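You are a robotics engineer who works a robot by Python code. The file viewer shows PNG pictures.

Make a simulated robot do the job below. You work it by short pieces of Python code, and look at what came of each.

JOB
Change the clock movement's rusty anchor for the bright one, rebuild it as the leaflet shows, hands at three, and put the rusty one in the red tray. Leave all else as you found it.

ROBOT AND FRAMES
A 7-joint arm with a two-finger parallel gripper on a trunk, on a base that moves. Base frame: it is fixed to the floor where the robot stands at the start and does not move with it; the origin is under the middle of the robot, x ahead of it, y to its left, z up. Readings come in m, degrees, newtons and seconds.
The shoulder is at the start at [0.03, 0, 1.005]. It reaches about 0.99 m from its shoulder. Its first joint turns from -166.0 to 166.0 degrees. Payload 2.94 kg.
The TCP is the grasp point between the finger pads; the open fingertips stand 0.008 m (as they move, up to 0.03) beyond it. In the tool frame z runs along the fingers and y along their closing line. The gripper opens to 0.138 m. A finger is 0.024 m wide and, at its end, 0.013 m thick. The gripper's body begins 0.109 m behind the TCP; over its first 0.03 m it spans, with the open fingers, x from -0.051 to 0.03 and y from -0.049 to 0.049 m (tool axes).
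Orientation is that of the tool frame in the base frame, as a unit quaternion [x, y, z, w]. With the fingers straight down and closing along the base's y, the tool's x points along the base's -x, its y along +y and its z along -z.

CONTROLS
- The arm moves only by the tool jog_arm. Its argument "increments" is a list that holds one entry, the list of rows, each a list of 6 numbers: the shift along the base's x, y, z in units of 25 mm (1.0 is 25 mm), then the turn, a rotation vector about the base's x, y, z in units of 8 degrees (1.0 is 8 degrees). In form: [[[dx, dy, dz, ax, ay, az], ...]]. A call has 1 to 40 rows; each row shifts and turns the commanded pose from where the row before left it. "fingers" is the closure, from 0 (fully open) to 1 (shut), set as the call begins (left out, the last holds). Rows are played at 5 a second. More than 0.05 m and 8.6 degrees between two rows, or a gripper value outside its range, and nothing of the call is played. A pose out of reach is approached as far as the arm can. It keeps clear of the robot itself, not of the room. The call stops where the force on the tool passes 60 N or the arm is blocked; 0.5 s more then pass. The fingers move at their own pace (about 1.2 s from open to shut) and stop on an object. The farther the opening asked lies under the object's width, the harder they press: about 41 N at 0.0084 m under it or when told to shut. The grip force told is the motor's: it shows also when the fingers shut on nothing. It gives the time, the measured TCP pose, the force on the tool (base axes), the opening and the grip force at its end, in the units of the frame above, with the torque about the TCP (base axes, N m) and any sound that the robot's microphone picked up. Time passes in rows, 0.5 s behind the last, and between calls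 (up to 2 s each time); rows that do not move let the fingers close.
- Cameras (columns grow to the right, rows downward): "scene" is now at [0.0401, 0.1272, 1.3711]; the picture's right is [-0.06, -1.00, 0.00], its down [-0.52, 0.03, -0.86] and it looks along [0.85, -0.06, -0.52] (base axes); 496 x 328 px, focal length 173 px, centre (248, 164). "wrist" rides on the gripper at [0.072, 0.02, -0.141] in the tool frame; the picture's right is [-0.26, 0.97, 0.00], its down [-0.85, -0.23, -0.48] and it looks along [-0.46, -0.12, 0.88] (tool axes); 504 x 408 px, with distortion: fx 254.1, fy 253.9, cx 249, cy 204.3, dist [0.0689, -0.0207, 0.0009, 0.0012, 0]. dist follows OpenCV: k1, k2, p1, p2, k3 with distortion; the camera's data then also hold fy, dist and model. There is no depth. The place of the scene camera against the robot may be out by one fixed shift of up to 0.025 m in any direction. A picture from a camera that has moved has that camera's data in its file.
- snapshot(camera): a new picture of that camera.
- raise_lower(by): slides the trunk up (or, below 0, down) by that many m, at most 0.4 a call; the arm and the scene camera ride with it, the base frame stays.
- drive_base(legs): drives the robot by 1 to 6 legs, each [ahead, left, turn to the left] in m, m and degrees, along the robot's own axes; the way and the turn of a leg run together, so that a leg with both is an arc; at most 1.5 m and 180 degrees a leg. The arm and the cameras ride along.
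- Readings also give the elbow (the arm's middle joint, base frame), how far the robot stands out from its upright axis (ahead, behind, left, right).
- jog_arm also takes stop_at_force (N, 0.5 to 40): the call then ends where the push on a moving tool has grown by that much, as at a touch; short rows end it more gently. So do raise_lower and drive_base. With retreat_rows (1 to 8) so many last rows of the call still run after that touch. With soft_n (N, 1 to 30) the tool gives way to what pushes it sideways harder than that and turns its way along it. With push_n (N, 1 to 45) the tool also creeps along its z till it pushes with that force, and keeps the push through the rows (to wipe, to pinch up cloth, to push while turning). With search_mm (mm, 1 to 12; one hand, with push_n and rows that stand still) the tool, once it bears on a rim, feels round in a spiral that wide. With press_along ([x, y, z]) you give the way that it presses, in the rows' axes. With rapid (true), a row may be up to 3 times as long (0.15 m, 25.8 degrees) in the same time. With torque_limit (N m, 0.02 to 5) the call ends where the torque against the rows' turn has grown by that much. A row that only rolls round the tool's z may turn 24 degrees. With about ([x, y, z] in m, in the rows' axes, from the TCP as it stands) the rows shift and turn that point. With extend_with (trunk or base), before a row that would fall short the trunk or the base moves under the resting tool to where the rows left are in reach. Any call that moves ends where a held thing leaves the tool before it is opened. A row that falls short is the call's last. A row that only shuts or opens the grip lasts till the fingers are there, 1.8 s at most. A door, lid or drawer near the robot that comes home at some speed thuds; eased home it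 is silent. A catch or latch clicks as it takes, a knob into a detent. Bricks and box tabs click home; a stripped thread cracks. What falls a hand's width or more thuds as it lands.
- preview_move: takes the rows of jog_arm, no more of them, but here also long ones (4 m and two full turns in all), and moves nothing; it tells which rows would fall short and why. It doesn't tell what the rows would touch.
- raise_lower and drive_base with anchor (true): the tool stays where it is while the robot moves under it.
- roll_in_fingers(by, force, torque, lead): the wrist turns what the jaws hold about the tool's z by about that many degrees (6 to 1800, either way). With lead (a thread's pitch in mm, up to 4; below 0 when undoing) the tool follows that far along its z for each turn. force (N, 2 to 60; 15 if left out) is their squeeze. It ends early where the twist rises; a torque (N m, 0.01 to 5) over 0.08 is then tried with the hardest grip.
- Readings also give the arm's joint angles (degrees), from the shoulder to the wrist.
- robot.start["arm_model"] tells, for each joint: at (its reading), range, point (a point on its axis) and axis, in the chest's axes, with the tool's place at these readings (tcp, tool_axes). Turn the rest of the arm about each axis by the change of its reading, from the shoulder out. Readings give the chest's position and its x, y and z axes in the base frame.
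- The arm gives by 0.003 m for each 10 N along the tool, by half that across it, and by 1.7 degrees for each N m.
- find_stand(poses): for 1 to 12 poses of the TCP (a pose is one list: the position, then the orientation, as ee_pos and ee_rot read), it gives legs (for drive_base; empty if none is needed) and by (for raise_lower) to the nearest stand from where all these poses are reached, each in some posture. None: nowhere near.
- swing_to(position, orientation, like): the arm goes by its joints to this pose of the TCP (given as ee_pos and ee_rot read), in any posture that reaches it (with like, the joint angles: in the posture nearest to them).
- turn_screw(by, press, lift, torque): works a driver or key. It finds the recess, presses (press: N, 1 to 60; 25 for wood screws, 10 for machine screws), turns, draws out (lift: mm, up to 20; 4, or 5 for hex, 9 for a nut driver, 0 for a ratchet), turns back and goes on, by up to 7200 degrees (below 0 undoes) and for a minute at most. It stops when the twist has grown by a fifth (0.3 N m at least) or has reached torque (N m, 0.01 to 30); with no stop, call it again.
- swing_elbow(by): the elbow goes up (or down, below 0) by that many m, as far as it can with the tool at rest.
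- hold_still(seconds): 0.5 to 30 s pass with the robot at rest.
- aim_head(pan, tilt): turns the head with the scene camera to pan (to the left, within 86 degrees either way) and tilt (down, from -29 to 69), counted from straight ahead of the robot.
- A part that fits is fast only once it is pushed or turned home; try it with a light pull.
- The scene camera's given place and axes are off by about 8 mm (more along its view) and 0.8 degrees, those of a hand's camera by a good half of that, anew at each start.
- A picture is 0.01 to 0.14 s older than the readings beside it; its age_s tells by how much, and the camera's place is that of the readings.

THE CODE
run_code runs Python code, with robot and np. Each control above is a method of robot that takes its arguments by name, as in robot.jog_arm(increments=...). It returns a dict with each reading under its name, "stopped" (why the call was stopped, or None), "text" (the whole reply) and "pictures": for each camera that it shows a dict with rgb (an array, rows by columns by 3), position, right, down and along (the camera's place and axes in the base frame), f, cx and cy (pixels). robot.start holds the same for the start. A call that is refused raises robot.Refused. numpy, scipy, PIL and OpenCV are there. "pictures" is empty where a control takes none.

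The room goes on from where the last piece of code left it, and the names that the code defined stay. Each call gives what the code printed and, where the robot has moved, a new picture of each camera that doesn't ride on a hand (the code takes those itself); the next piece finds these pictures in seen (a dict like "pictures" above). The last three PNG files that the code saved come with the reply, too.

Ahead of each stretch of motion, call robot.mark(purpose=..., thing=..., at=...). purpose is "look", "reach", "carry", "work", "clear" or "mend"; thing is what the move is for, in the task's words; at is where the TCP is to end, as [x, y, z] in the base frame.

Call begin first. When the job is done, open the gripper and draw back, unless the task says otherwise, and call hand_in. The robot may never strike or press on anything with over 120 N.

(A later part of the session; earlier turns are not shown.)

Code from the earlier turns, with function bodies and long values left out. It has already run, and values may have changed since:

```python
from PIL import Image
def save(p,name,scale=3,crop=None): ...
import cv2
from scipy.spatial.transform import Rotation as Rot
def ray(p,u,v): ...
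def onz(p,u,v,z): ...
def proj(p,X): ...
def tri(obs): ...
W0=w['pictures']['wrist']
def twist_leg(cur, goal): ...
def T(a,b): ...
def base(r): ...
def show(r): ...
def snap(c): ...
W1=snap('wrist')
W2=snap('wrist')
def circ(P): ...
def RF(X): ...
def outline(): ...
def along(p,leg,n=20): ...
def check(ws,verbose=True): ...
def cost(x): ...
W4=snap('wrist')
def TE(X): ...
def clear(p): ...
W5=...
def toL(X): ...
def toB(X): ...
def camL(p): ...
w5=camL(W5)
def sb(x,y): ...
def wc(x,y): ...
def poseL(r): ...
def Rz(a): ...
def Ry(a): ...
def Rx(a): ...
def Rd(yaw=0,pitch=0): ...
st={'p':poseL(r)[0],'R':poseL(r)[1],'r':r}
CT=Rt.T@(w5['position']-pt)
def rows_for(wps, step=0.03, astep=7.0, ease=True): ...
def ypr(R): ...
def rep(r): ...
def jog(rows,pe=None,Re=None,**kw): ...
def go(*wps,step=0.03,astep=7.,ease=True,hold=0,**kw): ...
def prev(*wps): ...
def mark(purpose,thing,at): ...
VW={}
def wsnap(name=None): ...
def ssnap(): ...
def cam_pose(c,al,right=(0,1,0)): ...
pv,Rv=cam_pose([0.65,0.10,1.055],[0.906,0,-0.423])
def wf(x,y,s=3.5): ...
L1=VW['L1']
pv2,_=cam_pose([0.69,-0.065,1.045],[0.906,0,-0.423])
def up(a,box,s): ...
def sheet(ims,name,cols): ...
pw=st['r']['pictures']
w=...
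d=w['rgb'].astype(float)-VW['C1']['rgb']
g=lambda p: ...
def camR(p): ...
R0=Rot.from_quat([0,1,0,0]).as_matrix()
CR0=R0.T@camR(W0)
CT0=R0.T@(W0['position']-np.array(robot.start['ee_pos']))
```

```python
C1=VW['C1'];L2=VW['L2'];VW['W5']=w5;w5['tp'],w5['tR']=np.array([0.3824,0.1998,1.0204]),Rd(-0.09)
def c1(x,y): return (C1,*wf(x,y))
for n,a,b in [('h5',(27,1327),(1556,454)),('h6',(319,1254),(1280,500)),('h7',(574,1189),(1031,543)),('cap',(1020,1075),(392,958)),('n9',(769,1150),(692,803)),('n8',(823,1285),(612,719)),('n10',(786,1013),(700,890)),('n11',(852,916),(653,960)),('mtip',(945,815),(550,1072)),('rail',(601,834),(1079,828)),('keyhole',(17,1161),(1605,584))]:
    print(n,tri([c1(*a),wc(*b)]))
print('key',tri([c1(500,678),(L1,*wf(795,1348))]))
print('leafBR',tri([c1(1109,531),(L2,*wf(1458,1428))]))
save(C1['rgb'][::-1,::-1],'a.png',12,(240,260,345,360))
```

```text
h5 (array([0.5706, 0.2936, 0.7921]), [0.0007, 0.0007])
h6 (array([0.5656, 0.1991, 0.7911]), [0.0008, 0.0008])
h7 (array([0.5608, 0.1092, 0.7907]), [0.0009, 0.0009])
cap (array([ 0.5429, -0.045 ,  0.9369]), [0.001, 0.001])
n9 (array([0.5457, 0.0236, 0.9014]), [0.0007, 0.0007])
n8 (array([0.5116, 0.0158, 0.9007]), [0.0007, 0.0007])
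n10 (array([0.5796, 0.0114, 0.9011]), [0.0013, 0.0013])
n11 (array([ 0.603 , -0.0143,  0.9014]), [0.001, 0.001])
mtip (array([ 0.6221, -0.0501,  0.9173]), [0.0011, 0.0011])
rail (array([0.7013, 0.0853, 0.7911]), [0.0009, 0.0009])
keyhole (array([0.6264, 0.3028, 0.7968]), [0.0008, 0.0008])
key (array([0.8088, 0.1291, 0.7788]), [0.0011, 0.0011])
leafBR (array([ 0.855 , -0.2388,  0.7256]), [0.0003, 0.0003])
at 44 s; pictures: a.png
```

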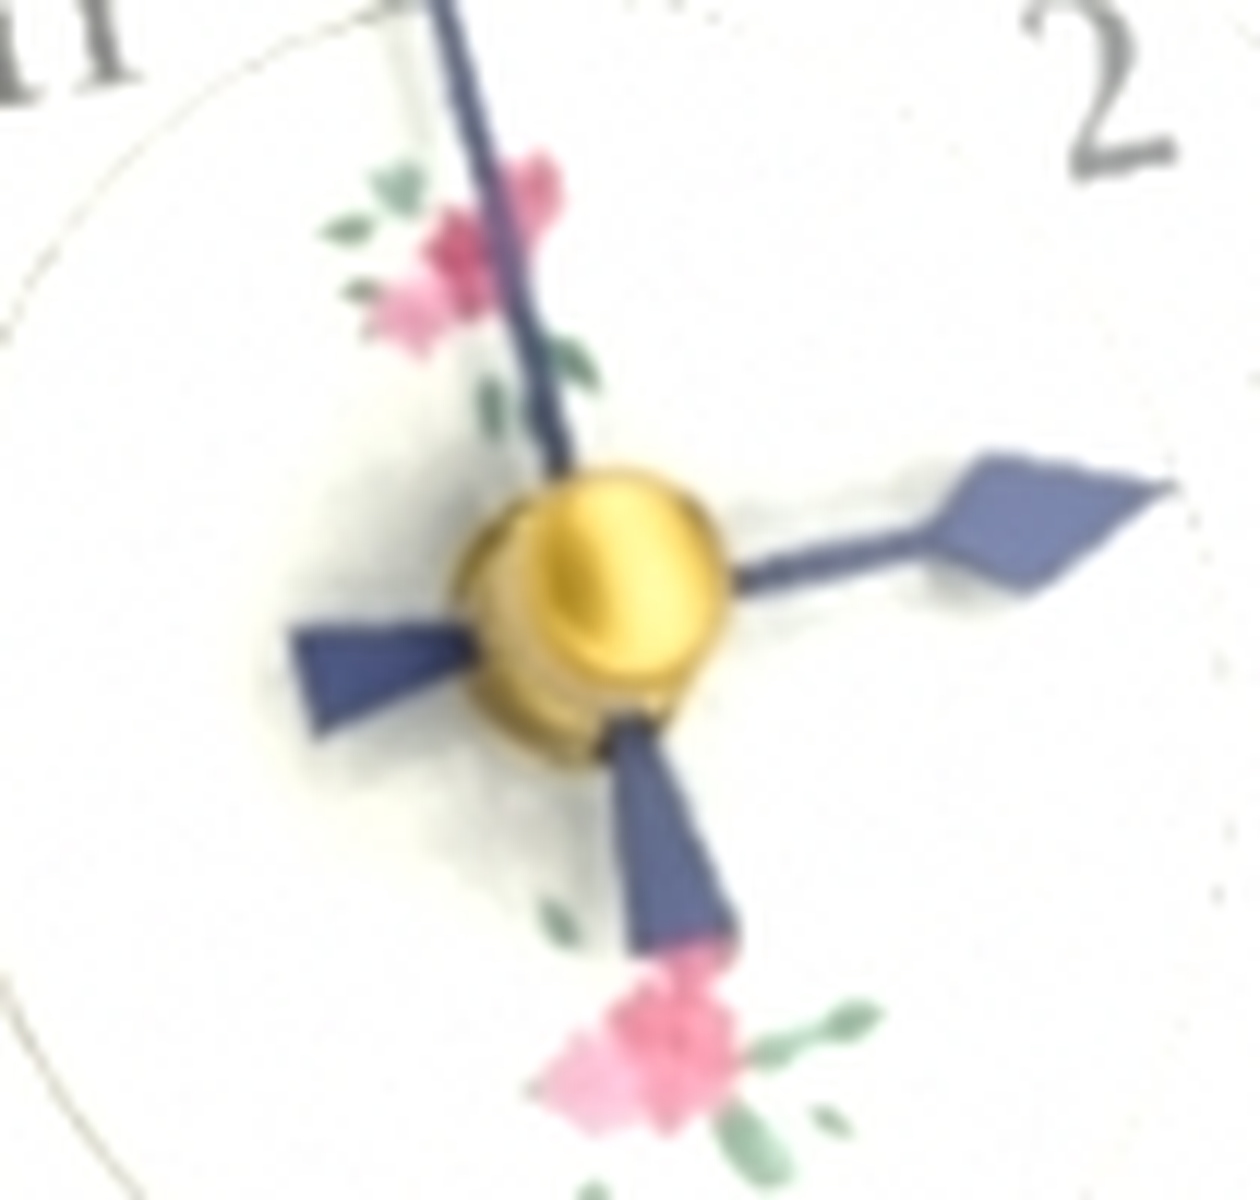

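```python
ps=np.array([0.535,-0.045,0.962]);Rs=cam_pose([0,0,0],[np.cos(np.radians(9)),0,-np.sin(np.radians(9))])[1];print(ypr(Rs),ps+Rs@CT)
prev((ps,Rs))
def wsnap(name=None):
    o=robot.snapshot(camera='wrist'); p=camL(o['pictures']['wrist']); p['tp'],p['tR']=poseL(st['r']); p['w']=st['r']['grip_width']
    p['cp'],p['cR']=st['p'].copy(),st['R'].copy(); p['q']=st['r']['joint angles']
    if name: VW[name]=p
    return p
for n,(pc,Rc) in dict(L1=(pv,Rv),L2=(pv2,Rv),C1=(np.array([0.6,-0.025,1.04]),Rd()),W5=(w5['tp'],w5['tR'])).items(): VW[n]['cp'],VW[n]['cR']=pc,Rc
mark('look','the stack of hands under the cap',ps)
r=go((ps,Rs),step=0.03,astep=6,hold=1)
w=wsnap('C2');save(w['rgb'][::-1,::-1],'a.png',3.5)
```

```text
[ 23.8345  49.98   -18.7109] [ 0.3769 -0.045   0.9884]
every row is in reach
t 48.3 p [ 0.5344 -0.0447  0.962 ] ypr [ 23.42  49.95 -18.44] F [-0.3  0.7 -0.2] T [-0.01  0.03  0.  ] w 0.1381 f 0.0 q [96.3, 14.3, 93.3, 137.9, 34.2, -11.8, -61.5] ["joints allow a turn about the tool's z of: [320.0, -260.0]"]
at 48 s; pictures: scene, a.png
```

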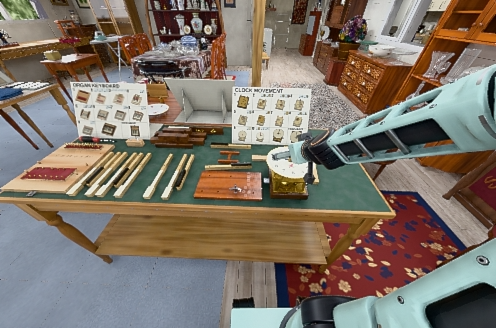

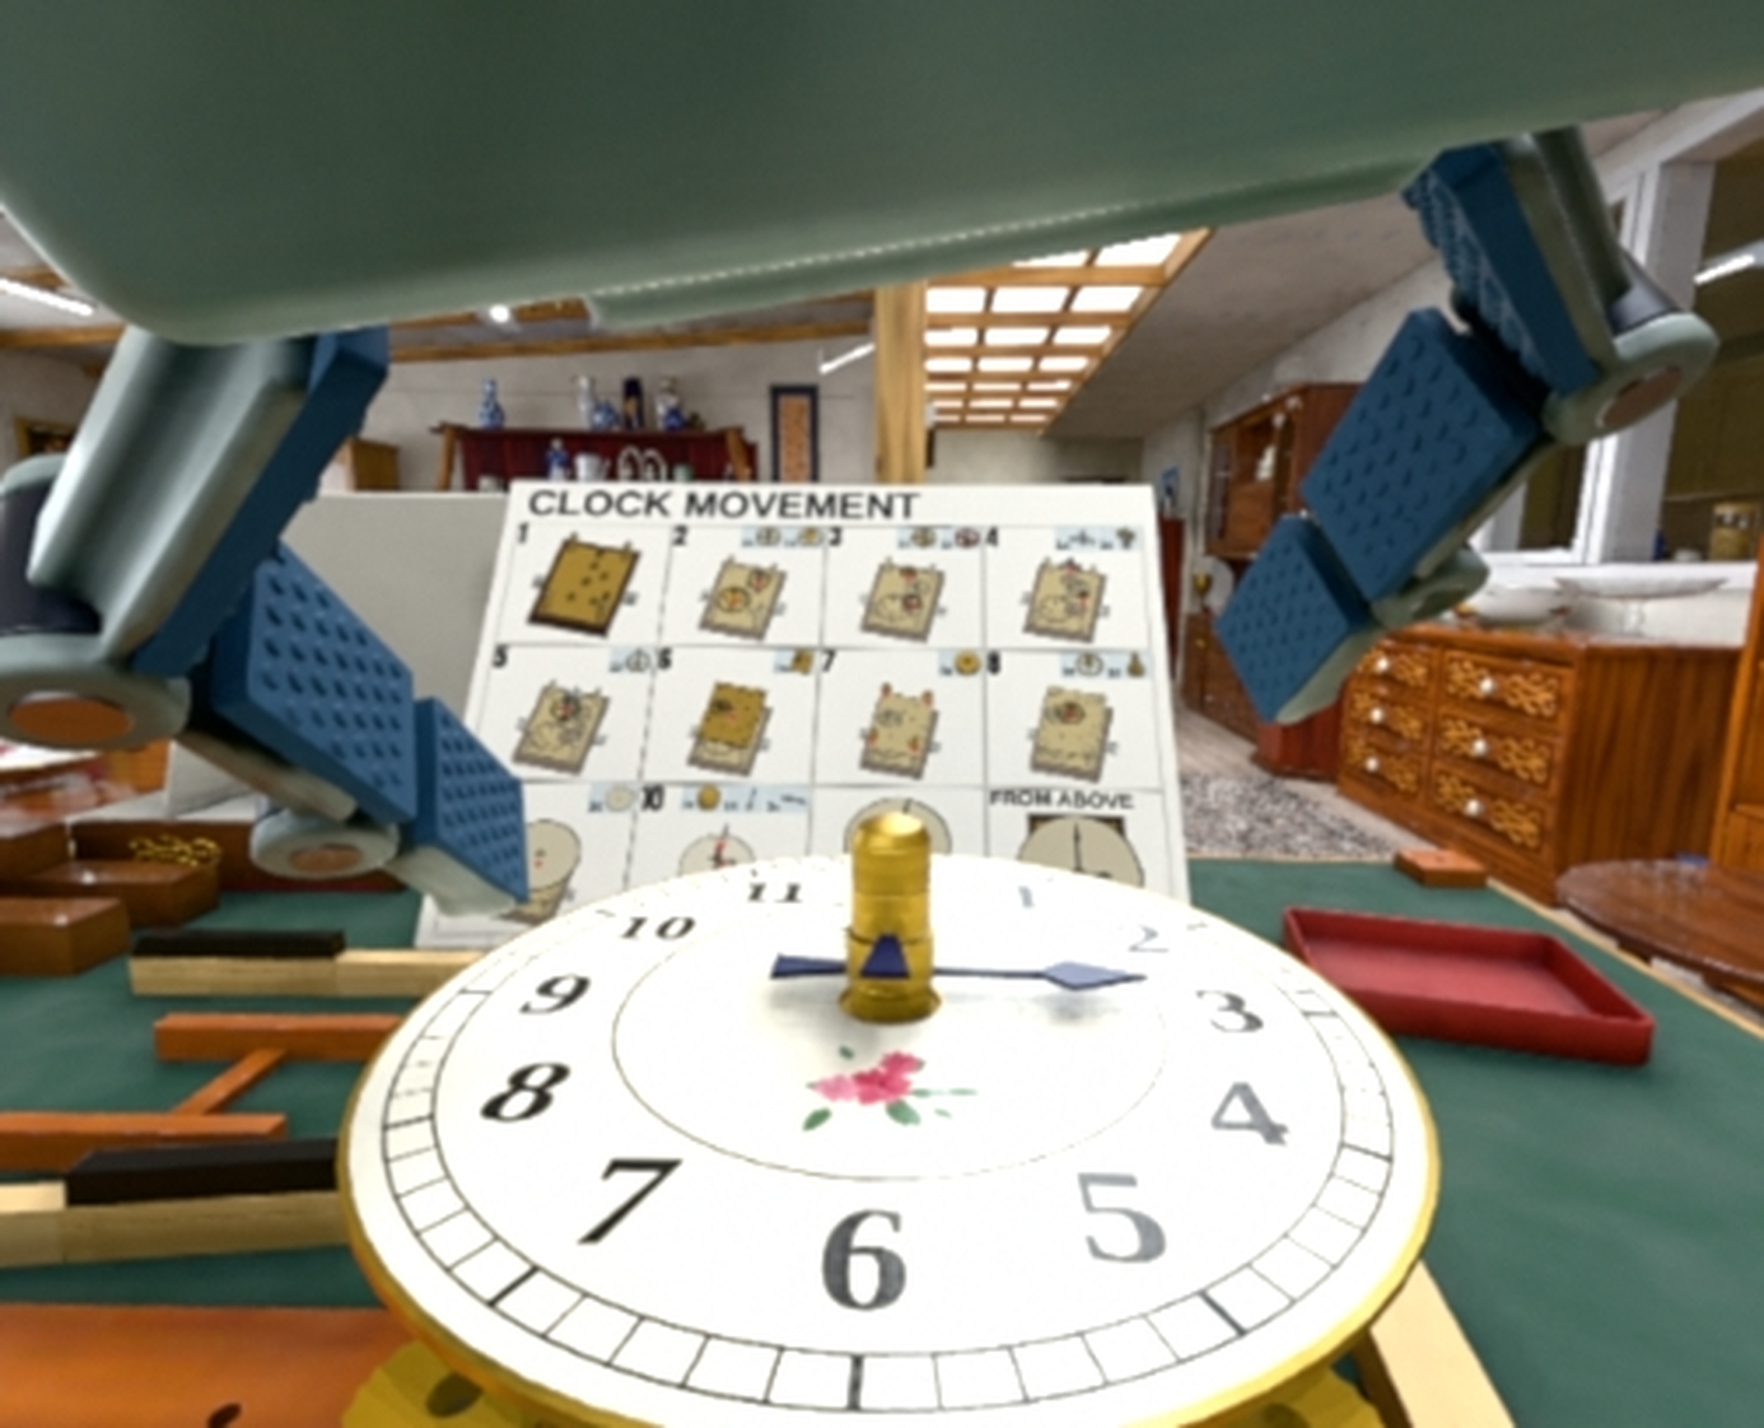

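```python
def wsnap(name=None,n=4):
    os_=[robot.snapshot(camera='wrist')['pictures']['wrist'] for i in range(n)]
    p=camL(os_[-1]); p['rgb']=np.mean([o['rgb'].astype(float) for o in os_],0)
    p['tp'],p['tR']=poseL(st['r']); p['w']=st['r']['grip_width']
    p['cp'],p['cR']=st['p'].copy(),st['R'].copy(); p['q']=st['r']['joint angles']
    if name: VW[name]=p
    return p
C2=wsnap('C2',8)
def flip(p): return np.ascontiguousarray(p['rgb'][::-1,::-1])
im=up(flip(C2),(215,222,295,302),16);im.save('a.png')
print(st['r']['elbow'],toL(st['r']['elbow']))
def c2(x,y): return (C2,*wf(x,y))
for n,a,b in [('n9',(769,1150),(555,993)),('n8',(823,1285),(522,1093)),('n3',(1231,1044),(1238,1012)),('n4',(1253,1180),(1248,1113)),('htip',(1185,1052),(1148,977)),('htail',(928,1108),(774,966)),('mtail',(1040,1187),(884,977)),('cap',(1020,1075),(891,822)),('block',(1340,276),(1443,856))]:
    print(n,tri([c1(*a),c2(*b)]))
for z in np.arange(0.9,0.945,0.005): print(round(z,3),(np.array([503,407])-proj(C2,[0.543-0.0075,-0.045,z])[0]-[215,222]+0.5)*16)
```

```text
[1.6756, 0.303, 1.3551] [ 0.0506 -0.0864  1.3551]
n9 (array([0.5461, 0.0229, 0.906 ]), [0.0007, 0.0007])
n8 (array([0.5125, 0.0155, 0.9058]), [0.0005, 0.0005])
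n3 (array([ 0.5385, -0.1109,  0.9051]), [0.0001, 0.0001])
n4 (array([ 0.506 , -0.1003,  0.9059]), [0.0006, 0.0006])
htip (array([ 0.5395, -0.0945,  0.9117]), [0.0005, 0.0005])
htail (array([ 0.544 , -0.0213,  0.912 ]), [0.0002, 0.0002])
mtail (array([ 0.5189, -0.0432,  0.9217]), [0.0002, 0.0002])
cap (array([ 0.5433, -0.0442,  0.9413]), [0.0005, 0.0005])
block (array([ 0.9581, -0.4165,  0.7961]), [0.0023, 0.0023])
0.9 [ 643.79   1226.0598]
0.905 [ 643.4713 1112.4579]
0.91 [643.144  998.1357]
0.915 [642.808  883.0643]
0.92 [642.4628 767.2113]
0.925 [642.1083 650.5409]
0.93 [641.744  533.0139]
0.935 [641.3697 414.5874]
0.94 [640.985 295.215]
at 48 s; pictures: a.png
```

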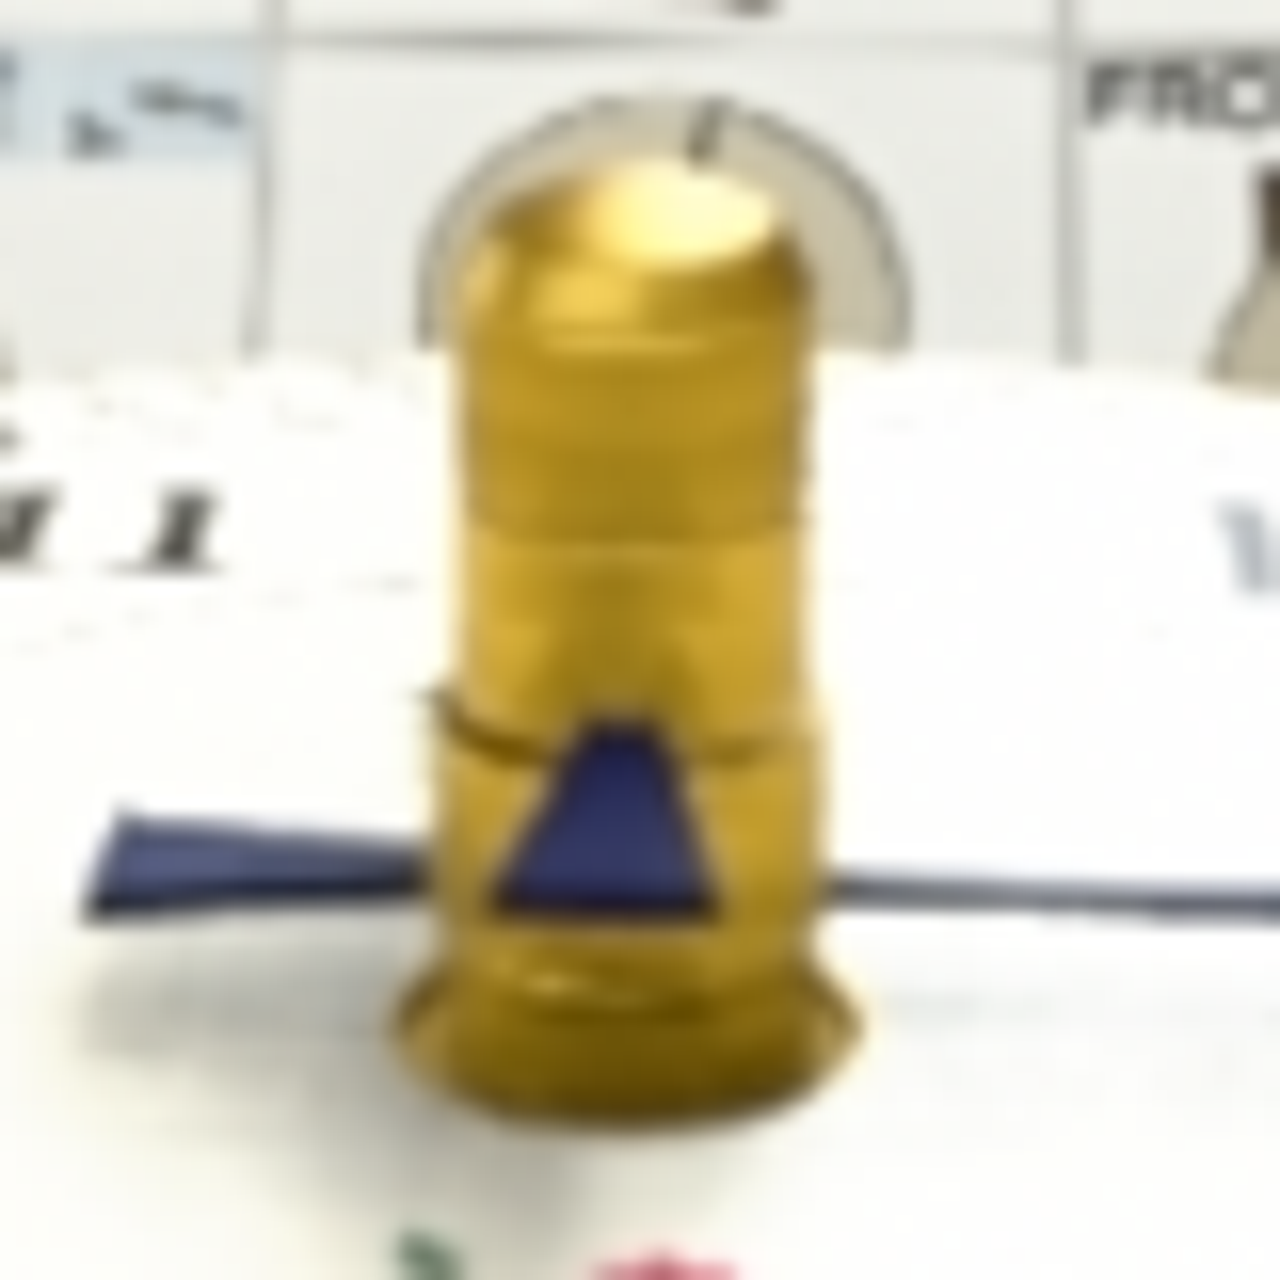

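```python
def grid(a,box,s,step=5,pts=None,col=(0,255,0)):
    from PIL import ImageDraw
    im=up(a,box,s);d=ImageDraw.Draw(im)
    for x in range(-(-box[0]//step)*step,box[2],step):
        X=(x-box[0]+0.5)*s;d.line([(X,0),(X,8)],fill=(255,0,0))
        if x%(2*step)==0:d.text((X+2,8),str(x),fill=(255,0,0))
    for y in range(-(-box[1]//step)*step,box[3],step):
        Y=(y-box[1]+0.5)*s;d.line([(0,Y),(8,Y)],fill=(255,0,0))
        if y%(2*step)==0:d.text((10,Y-5),str(y),fill=(255,0,0))
    if pts is not None:
        for x,y in pts:
            X=(x-box[0]+0.5)*s;Y=(y-box[1]+0.5)*s;d.ellipse([X-2,Y-2,X+2,Y+2],fill=col)
    return im
def gam(a,g=0.6): return 255*(np.clip(a,0,255)/255)**g
sheet([grid(gam(flip(C2)),(50,145,170,275),7),grid(gam(flip(C2)),(335,80,455,210),7),grid(gam(flip(VW['L2'])),(50,145,170,275),7),grid(gam(flip(VW['L2'])),(335,80,455,210),7)],'a.png',2)
```

```text
at 48 s; pictures: a.png
```

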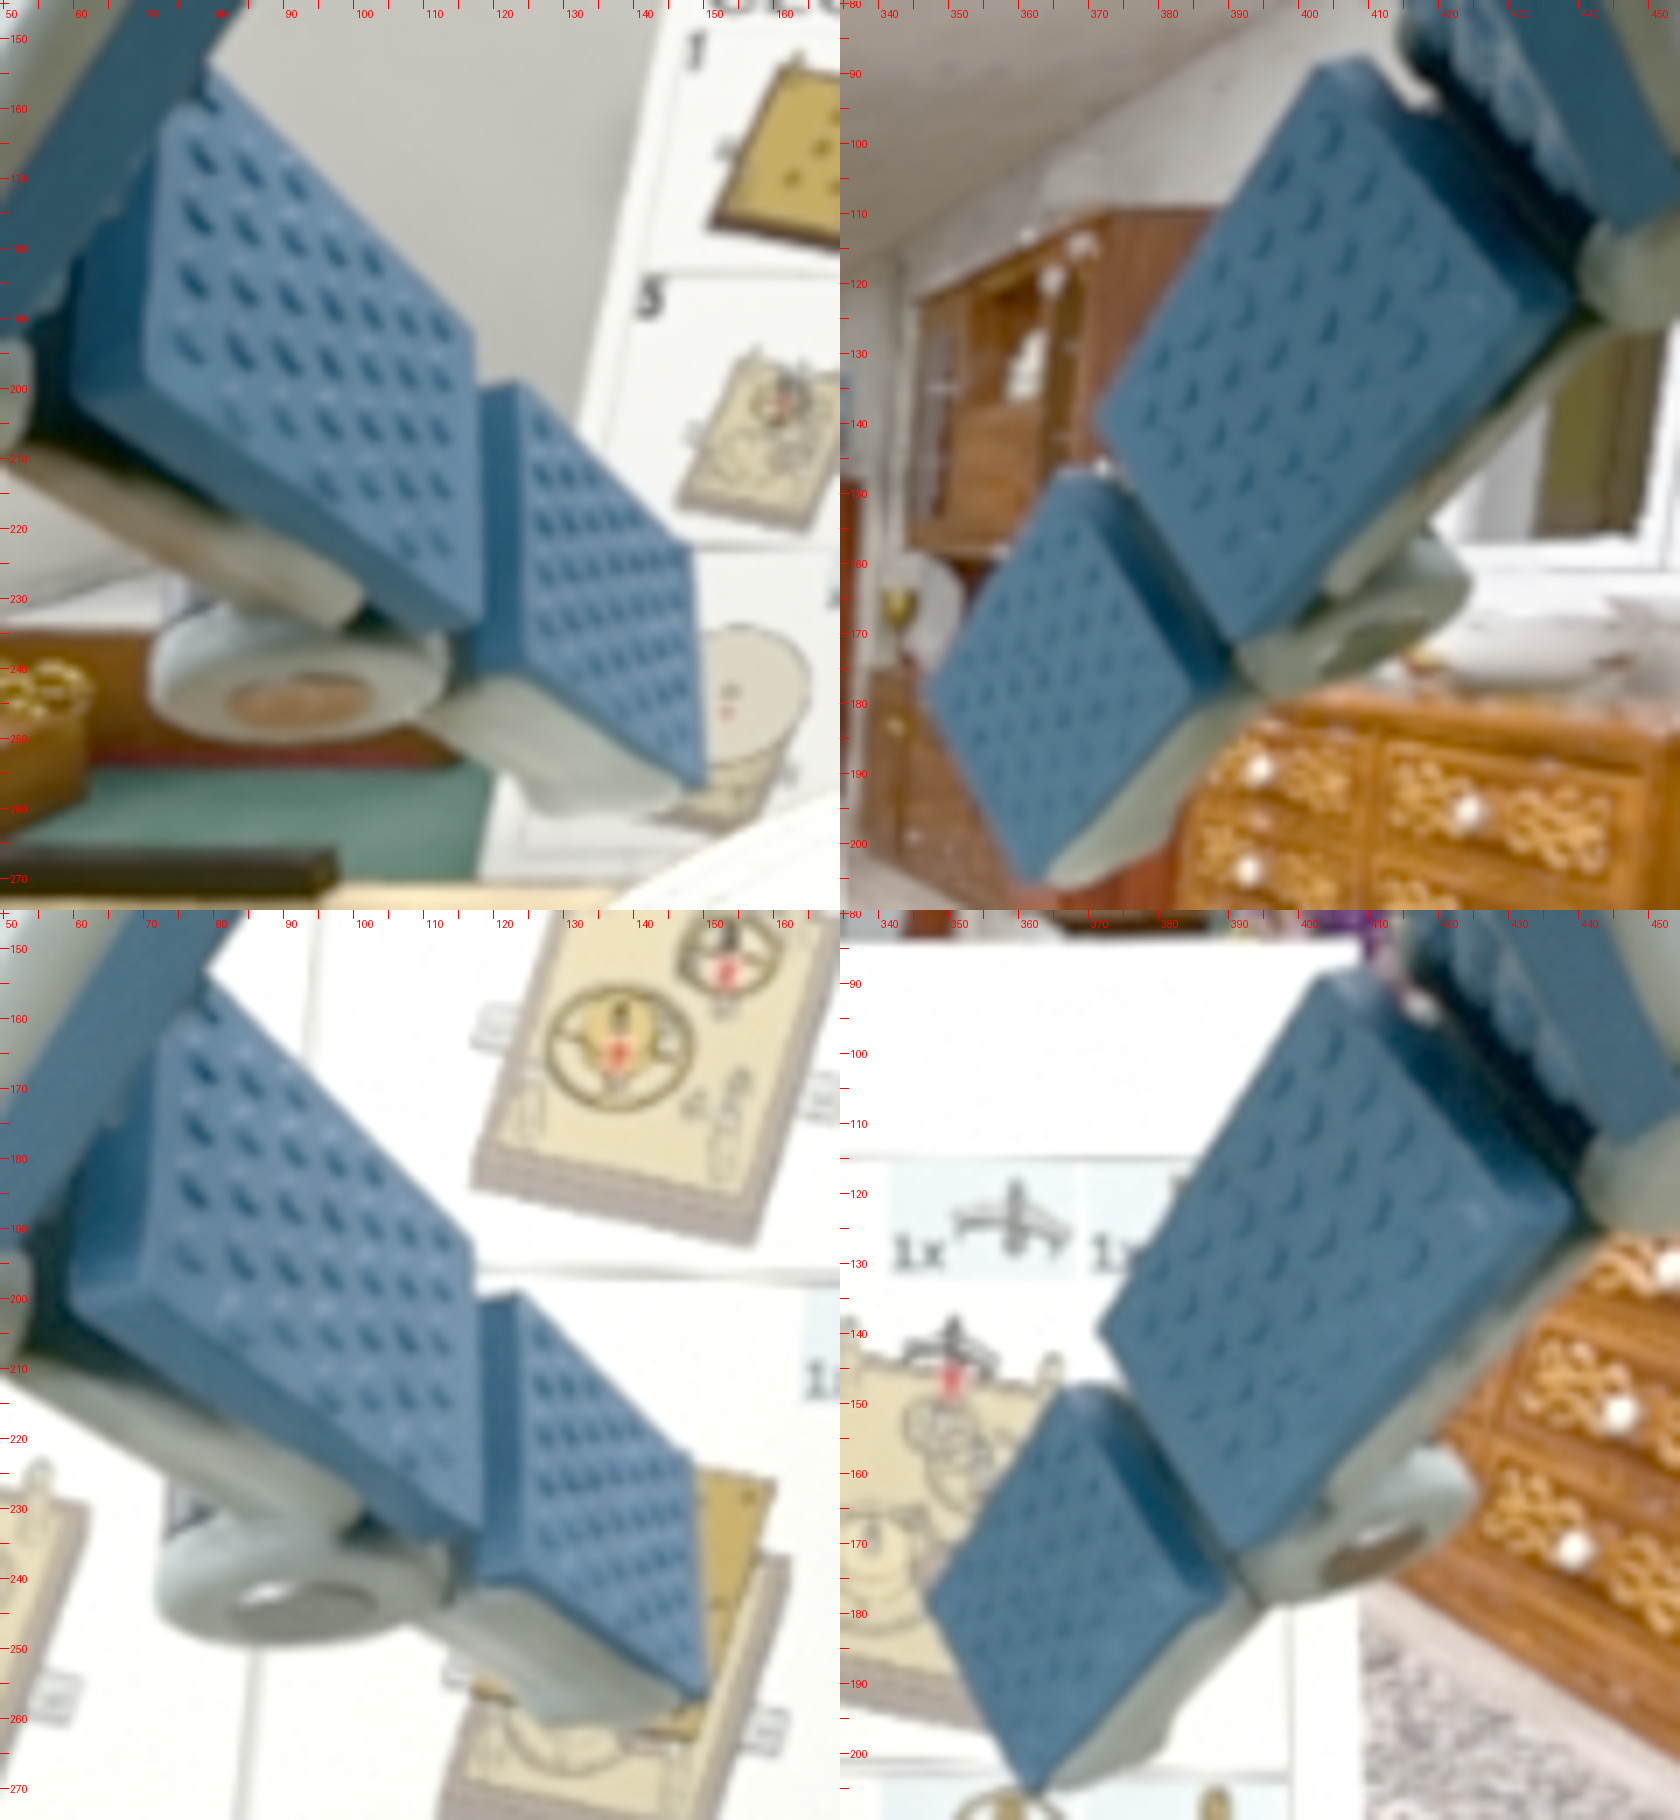

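```python
KI=dict(f=W0['f'],fy=W0['fy'],cx=W0['cx'],cy=W0['cy'],dist=W0['dist'])
def mk(pos,R): return dict(KI,position=np.array(pos),right=R[:,0],down=R[:,1],along=R[:,2])
def F(x,y): return (503-x,407-y)
tc=mk([0.072,0.02,-0.141],CR0)
PADS=[(148.3,222.3,1),(150.5,257.5,1),(346.3,178,-1),(361.8,206.3,-1),(123.5,199.3,1),(124.3,239.5,1),(366.5,147.3,-1),(385.5,178,-1)]
for x,y,s in PADS:
    o,d=ray(tc,*F(x,y)); print((o+d*(s*0.069-o[1])/d[1])*1000)
def ortho(p,z,box,res=0.0004):
    # top view: x up, y left. box=(x0,x1,y0,y1)
    xs=np.arange(box[1],box[0],-res);ys=np.arange(box[3],box[2],-res)
    X,Y=np.meshgrid(xs,ys,indexing='ij');P=np.stack([X.ravel(),Y.ravel(),np.full(X.size,z)],1)
    uv=fproj(p,P).reshape(*X.shape,2).astype(np.float32)
    return cv2.remap(np.asarray(p['rgb'],np.float32),uv[...,0],uv[...,1],cv2.INTER_CUBIC).clip(0,255)
def fproj(p,X):
    X=np.atleast_2d(np.array(X,float))-p['position']
    z=X@p['along'];x=X@p['right']/z;y=X@p['down']/z
    if 'dist' in p:
        k1,k2,p1,p2,_=p['dist'];r2=x*x+y*y;bad=(r2>2.6)|(z<=0);k=1+k1*r2+k2*r2*r2
        x,y=x*k+2*p1*x*y+p2*(r2+2*x*x),y*k+p1*(r2+2*y*y)+2*p2*x*y
        x=np.where(bad,-9,x)
    return np.stack([x*p['f']+p['cx'],y*p.get('fy',p['f'])+p['cy']],1)
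ims=[Image.fromarray(ortho(VW[n],0.9055,(0.44,0.65,-0.15,0.06)).astype(np.uint8)) for n in ('W5','C1','C2')]
sheet(ims,'a.png',3)
```

```text
[-13.066  69.     14.02 ]
[11.6889 69.     12.995 ]
[ -8.38   -69.       9.0174]
[ 15.0109 -69.       8.777 ]
[-10.2306  69.     -21.9149]
[ 13.2279  69.     -22.5623]
[ -6.7775 -69.     -24.8606]
[ 15.2977 -69.     -24.7342]
at 48 s; pictures: a.png
```

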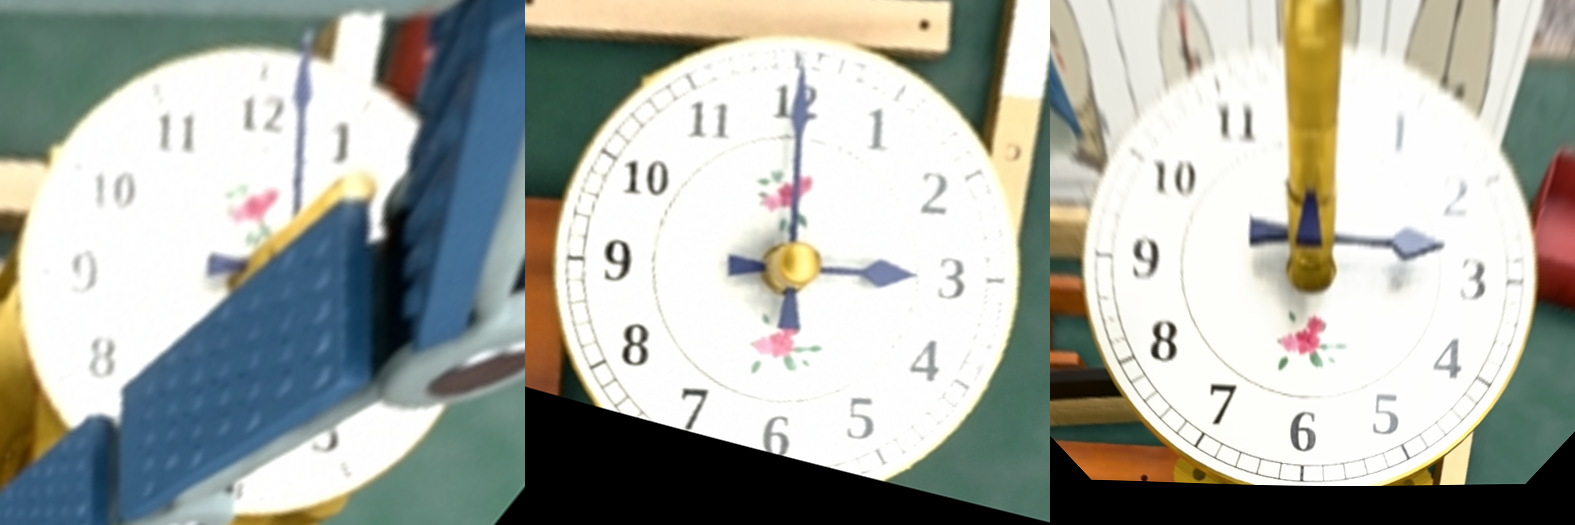

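```python
from scipy.optimize import least_squares
from scipy import ndimage as ndi
def gray(p):
    if 'g' not in p: p['g']=np.asarray(p['rgb'],np.float32).mean(2)
    return p['g']
def patch(p,X,a,b,n,res):
    t=np.arange(-n,n+1)*res;A,B=np.meshgrid(t,t);P=X+A.reshape(-1,1)*a+B.reshape(-1,1)*b
    uv=fproj(p,P).reshape(2*n+1,2*n+1,2).astype(np.float32)
    return cv2.remap(gray(p),uv[...,0],uv[...,1],cv2.INTER_CUBIC,borderMode=cv2.BORDER_REPLICATE),uv
def basis(n):
    n=np.array(n,float)/np.linalg.norm(n);a=np.cross(n,[1,0,0] if abs(n[0])<0.9 else [0,0,1]);a/=np.linalg.norm(a);return a,np.cross(n,a)
def match(pa,pb,X,nrm=(0,0,1),half=0.009,search=0.008,res=0.0004):
    a,b=basis(nrm);n=int(half/res);s=int(search/res)
    ta,ua=patch(pa,X,a,b,n,res);tb,ub=patch(pb,X,a,b,n+s,res)
    if ua.min()<1 or ua[...,0].max()>502 or ua[...,1].max()>406: return None,0
    m=cv2.matchTemplate(tb,ta,cv2.TM_CCOEFF_NORMED);j,i=np.unravel_index(m.argmax(),m.shape)
    if min(i,j)==0 or max(i,j)==2*s: return None,0
    dx=0.5*(m[j,i-1]-m[j,i+1])/(m[j,i-1]-2*m[j,i]+m[j,i+1]);dy=0.5*(m[j-1,i]-m[j+1,i])/(m[j-1,i]-2*m[j,i]+m[j+1,i])
    q=ub[j:j+2*n+1,i:i+2*n+1]
    if q.min()<1 or q[...,0].max()>502 or q[...,1].max()>406: return None,0
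    return fproj(pb,X+(i+dx-s)*res*a+(j+dy-s)*res*b)[0],float(m[j,i])
PT={}  # name -> dict(view->uv)
def add(name,ref,X,views,nrm=(0,0,1),th=0.8,**kw):
    d={ref:fproj(VW[ref],X)[0]}
    for v in views:
        uv,c=match(VW[ref],VW[v],np.array(X),nrm,**kw)
        if uv is not None and c>th: d[v]=uv
    if len(d)>1: PT[name]=d
    return list(d)
# dial numerals
for k in range(1,13):
    a=np.radians(-30*k-3.2);X=np.array([0.5425+0.067*np.cos(a),-0.044+0.067*np.sin(a),0.9055])
    vs=[v for v in ('W5','C2') if (v=='W5' and k in(8,9,10,11)) or (v=='C2' and k in (3,4,5,7,8,9,10,11))]
    if vs: print(k,add('n%d'%k,'C1',X,vs,th=0.7))
print(add('rose','C1',np.array([0.512,-0.039,0.9055]),['C2'],th=0.5,half=0.007))
for n,(x,y) in dict(h5=(27,1327),h6=(319,1254),h7=(574,1189),rail=(601,834)).items():
    X=onz(C1,*wf(x,y),0.792);print(n,add(n,'C1',X,['W5'],th=0.7,half=0.005 if n!='h5' else 0.004))
# leaflet plane from L1/L2
LP=np.array([tri([(VW['L1'],*wf(*a)),(VW['L2'],*wf(*b))])[0] for a,b in [((1078,535),(538,528)),((1372,1060),(835,1140)),((745,792),(124,830)),((1494,712),(990,735)),((1722,1142),(1215,1231)),((731,1064),(84,1158))]])
print(LP);lc=LP.mean(0);ln=np.linalg.svd(LP-lc)[2][2];ln*=np.sign(ln[2]);print(lc,ln)
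def onpl(p,u,v,c,n): o,d=ray(p,u,v);return o+d*((c-o)@n)/(d@n)
k=0
for ref,pts in [('L1',[(660,372),(770,372),(880,372),(980,375),(1100,375),(1210,375),(750,520),(760,600),(1070,540),(1030,590),(1092,445),(1172,445),(925,445),(745,790),(720,850),(865,700),(1025,795),(1170,705),(1335,775),(1415,785),(1394,875),(1315,858),(1494,712),(731,1070),(858,965),(915,965),(1018,968),(1047,1075),(1372,1060),(1466,1155),(1600,990),(1690,995),(1722,1142),(602,955),(618,692),(628,437)]),('L2',[(705,425),(902,432),(997,435),(875,590),(866,515),(1255,435),(1228,500),(1210,858),(1360,750),(1290,1060),(1180,1055),(1270,1235),(1050,735)])]:
    for x,y in pts:
        X=onpl(VW[ref],*wf(x,y),lc,ln);k+=1
        add('l%d'%k,ref,X,[v for v in ('L1','L2','C1','C2') if v!=ref],ln,th=0.8,half=0.014,search=0.014,res=0.0007)
print(len(PT),{v:sum(v in d for d in PT.values()) for v in VW})
```

```text
3 ['C1', 'C2']
4 ['C1', 'C2']
5 ['C1', 'C2']
7 ['C1']
8 ['C1', 'W5', 'C2']
9 ['C1', 'W5', 'C2']
10 ['C1', 'W5', 'C2']
11 ['C1', 'W5', 'C2']
['C1', 'C2']
h5 ['C1', 'W5']
h6 ['C1', 'W5']
h7 ['C1', 'W5']
rail ['C1', 'W5']
[[ 0.9523  0.0369  0.9806]
 [ 0.864  -0.0504  0.8336]
 [ 0.9132  0.1503  0.903 ]
 [ 0.9175 -0.0942  0.9299]
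 [ 0.8514 -0.1519  0.8155]
 [ 0.8689  0.1535  0.8265]]
[0.8945 0.0074 0.8815] [-0.8683  0.0353  0.4948]
59 {'L1': 37, 'L2': 35, 'C1': 27, 'W5': 8, 'C2': 51}
at 48 s; pictures: none, as the robot has not moved
```

```python
from scipy.sparse import lil_matrix
def rv(v): return Rot.from_rotvec(v).as_matrix()
HE={'t':np.array([0.072,0.02,-0.141]),'R':CR0.copy()}
def prior(p):
    # blend of commanded and read pose
    return (0.6*p['cp']+0.4*p['tp'], rv(0.3*Rot.from_matrix(p['tR']@p['cR'].T).as_rotvec())@p['cR'])
def setcam(p,tp,tR):
    p['ep'],p['eR']=tp,tR; R=tR@HE['R'];p['position']=tp+tR@HE['t'];p['right'],p['down'],p['along']=R[:,0],R[:,1],R[:,2]
for p in VW.values():
    p.setdefault('rawcam',(p['position'].copy(),camR(p)))
XW={}
def BA(views,pads=True,verbose=True,sp=0.0007,sr=0.15):
    names=[n for n,d in PT.items() if sum(v in d for v in views)>1]
    X0=np.array([tri([(VW[v],*uv) for v,uv in PT[n].items() if v in views])[0] for n in names])
    ob={v:([i for i,n in enumerate(names) if v in PT[n]],np.array([PT[n][v] for n in names if v in PT[n]]).reshape(-1,2)) for v in views}
    pr={v:prior(VW[v]) for v in views};nv=len(views)
    puv=np.array([F(x,y) for x,y,s in PADS]);sx=np.array([-1,1]*4);sy=np.array([s for *_,s in PADS])
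    def res(x,split=False):
        t=np.array([0.072,0.02,-0.141])+x[:3]*1e-3;R=rv(np.radians(x[3:6]))@CR0
        X=X0+x[11+6*nv:].reshape(-1,3)*1e-3;out=[];parts={}
        for k,v in enumerate(views):
            d=x[11+6*k:17+6*k];tp=pr[v][0]+d[:3]*1e-3;tR=rv(np.radians(d[3:]))@pr[v][1]
            e=(fproj(mk(tp+tR@t,tR@R),X[ob[v][0]])-ob[v][1]);parts[v]=e
            e=e/0.25;e=np.sign(e)*np.sqrt(2*4*(np.sqrt(1+e*e/4)-1))
            out+= [e.ravel(),d[:3]*1e-3/sp,d[3:]/sr]
        hw=np.array([0.012+x[6]*1e-3]*4+[0.012+x[7]*1e-3]*4);zz=np.array([0.010+x[8]*1e-3]*4+[-0.0235+x[9]*1e-3]*4)
        e=fproj(mk(t,R),np.stack([sx*hw,sy*(0.069+x[10]*1e-3),zz],1))-puv;parts['pads']=e
        out+=[e.ravel()/(0.6 if pads else 100),x[:3]/3,x[3:6]/0.35,x[6:8]/1,x[8:10]/5,x[10:11]/0.4]
        return parts if split else np.concatenate(out)
    o=least_squares(res,np.zeros(11+6*nv+3*len(names)),method='lm');x=o.x
    HE['t']=np.array([0.072,0.02,-0.141])+x[:3]*1e-3;HE['R']=rv(np.radians(x[3:6]))@CR0
    cov=np.sqrt(np.diag(np.linalg.inv(o.jac.T@o.jac)))
    for k,v in enumerate(views):
        d=x[11+6*k:17+6*k];setcam(VW[v],pr[v][0]+d[:3]*1e-3,rv(np.radians(d[3:]))@pr[v][1])
    for n,X in zip(names,X0+x[11+6*nv:].reshape(-1,3)*1e-3): XW[n]=X
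    parts=res(x,True)
    if verbose:
        print('HE',np.round(x[:6],2),'+-',np.round(cov[:6],2),'pads',np.round(x[6:11],2),'+-',np.round(cov[6:11],2))
        for k,v in enumerate(views):
            p=VW[v];print(v,len(parts[v]),'rms %.2f'%np.sqrt((parts[v]**2).mean()),'est-cmd',np.round((p['ep']-p['cp'])*1e3,2),np.round(Rot.from_matrix(p['eR']@p['cR'].T).as_rotvec(degrees=True),2),'read-cmd',np.round((p['tp']-p['cp'])*1e3,2),np.round(Rot.from_matrix(p['tR']@p['cR'].T).as_rotvec(degrees=True),2))
        print('pads',np.round(parts['pads'].ravel(),1))
    return {(names[i],v):np.linalg.norm(e) for v in views for i,e in zip(ob[v][0],parts[v])}
V=['W5','L1','L2','C1','C2']
E=BA(V,verbose=False)
for (n,v),e in E.items():
    if e>1.2: print(n,v,round(e,1)); PT.pop(n,None)
E=BA(V,pads=False);E=BA(V)
for n in XW:
    if n[0]!='l': print(n,XW[n])
```

```text
l17 C1 1.8
HE [-0.99  1.31 -4.51  0.33  0.04 -0.53] +- [1.11 2.79 1.38 0.14 0.15 0.12] pads [ 0.   -0.   -0.02 -0.05  0.  ] +- [1.   1.   4.98 4.96 0.4 ]
W5 8 rms 0.04 est-cmd [ 0.33  0.26 -0.1 ] [-0.04  0.01  0.11] read-cmd [0. 0. 0.] [0. 0. 0.]
L1 36 rms 0.03 est-cmd [ 0.09  0.35 -0.57] [-0.03  0.07 -0.04] read-cmd [ 0.35  0.89 -1.94] [-0.01  0.2  -0.01]
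L2 35 rms 0.03 est-cmd [-0.33 -0.13 -0.51] [-0.03  0.09 -0.01] read-cmd [-0.48 -0.34 -0.94] [-0.01  0.2  -0.01]
C1 26 rms 0.06 est-cmd [ 0.2   0.16 -0.42] [ 0.17 -0.05  0.15] read-cmd [ 0.28 -0.89 -0.9 ] [0.36 0.03 0.16]
C2 50 rms 0.05 est-cmd [-0.48 -0.63  0.09] [ 0.11  0.04 -0.16] read-cmd [-0.62  0.33  0.  ] [ 0.15  0.1  -0.2 ]
pads [-2.1 -1.7 -2.4 -1.3  2.2 -2.1  3.  -2.3 -4.8  0.3 -5.3 -0.3  4.6 -2.2
  4.5 -3.5]
HE [-2.32  0.96 -4.6   0.24  0.13 -0.5 ] +- [0.49 0.39 1.11 0.11 0.14 0.08] pads [-0.22 -0.55 -4.21 -3.97  0.34] +- [0.21 0.19 1.32 1.22 0.36]
W5 8 rms 0.03 est-cmd [0.52 0.16 0.25] [-0.07 -0.07  0.12] read-cmd [0. 0. 0.] [0. 0. 0.]
L1 36 rms 0.03 est-cmd [ 0.03  0.29 -0.68] [-0.03  0.08 -0.04] read-cmd [ 0.35  0.89 -1.94] [-0.01  0.2  -0.01]
L2 35 rms 0.03 est-cmd [-0.4  -0.12 -0.89] [-0.03  0.09 -0.02] read-cmd [-0.48 -0.34 -0.94] [-0.01  0.2  -0.01]
C1 26 rms 0.05 est-cmd [ 0.    0.31 -0.01] [ 0.15 -0.08  0.19] read-cmd [ 0.28 -0.89 -0.9 ] [0.36 0.03 0.16]
C2 50 rms 0.05 est-cmd [-0.34 -0.65 -0.18] [ 0.11  0.01 -0.18] read-cmd [-0.62  0.33  0.  ] [ 0.15  0.1  -0.2 ]
pads [ 0.8 -1.1  0.7 -1.  -0.7 -0.1 -0.3 -0.3 -0.6  0.9 -0.8  1.1  0.5  0.4
  0.5 -0.2]
n3 [ 0.544  -0.1122  0.9049]
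n4 [ 0.5103 -0.1013  0.905 ]
n5 [ 0.4865 -0.0751  0.9049]
n8 [0.516  0.0169 0.9049]
n9 [0.5505 0.0245 0.9049]
n10 [0.5842 0.0136 0.9049]
n11 [ 0.608  -0.0125  0.9049]
rose [ 0.5162 -0.0389  0.905 ]
h5 [0.5729 0.2955 0.7939]
h6 [0.5687 0.2006 0.7938]
h7 [0.5647 0.1104 0.7942]
rail [0.7059 0.0877 0.7943]
at 48 s; pictures: none, as the robot has not moved
```

```python
def ring(c,rad,n=48,R=None):
    t=np.linspace(0,2*np.pi,n,endpoint=False);P=np.stack([np.cos(t),np.sin(t),0*t],1)*rad
    if R is not None: P=P@R.T
    return np.array(c)+P
def fl(p,X): return np.array([503,407])-fproj(p,X)
def view(p,X,half=35,s=12,pts=None,g=1.0,step=5):
    c=np.round(fl(p,X)[0]).astype(int);box=(c[0]-half,c[1]-half,c[0]+half,c[1]+half)
    return grid(gam(flip(p),g),box,s,step,None if pts is None else fl(p,np.vstack(pts)))
X,e=tri([(C1,*F(240+622/12-0.5,260+575/12-0.5)),(C2,*F(215+637/16-0.5,222+215/16-0.5))]);print(X,e)
ax=np.array([X[0],X[1]])
def stack(ax): return [ring([*ax,z],rad,24) for z,rad in [(0.905,0.0095),(0.9195,0.008),(0.929,0.007),(0.938,0.007)]]
sheet([view(VW[n],[*ax,0.92],40,10,stack(ax)) for n in ('C1','C2')],'a.png',2)
pg=np.array([ax[0],ax[1],0.992])
mark('reach','the cap on the hands',pg)
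r=go((np.array([0.54,-0.045,0.995]),Rd(10,25)),(pg,Rd()),step=0.025,astep=6,hold=1,fingers=0.78)
def wsnap(name=None,n=4):
    os_=[robot.snapshot(camera='wrist')['pictures']['wrist'] for i in range(n)]
    p=camL(os_[-1]); p['rgb']=np.mean([o['rgb'].astype(float) for o in os_],0);p['rawcam']=(p['position'].copy(),camR(p))
    p['tp'],p['tR']=poseL(st['r']); p['w']=st['r']['grip_width']
    p['cp'],p['cR']=st['p'].copy(),st['R'].copy(); p['q']=st['r']['joint angles']
    setcam(p,*prior(p))
    if name: VW[name]=p
    return p
w=wsnap('C3');save(flip(w),'b.png',3.5)
```

```text
[ 0.5474 -0.0437  0.942 ] [0.0004, 0.0004]
t 51.1 p [ 0.5467 -0.0437  0.9903] ypr [ 0.38 -0.14 -0.08] F [-0.5 -1.1 -0.4] T [-0.02  0.02 -0.01] w 0.0298 f 0.1 q [143.1, -37.9, 113.1, 82.2, 34.6, 82.5, -30.2] ["joints allow a turn about the tool's z of: [220.0, -150.0]"]
at 51 s; pictures: scene, a.png, b.png
```

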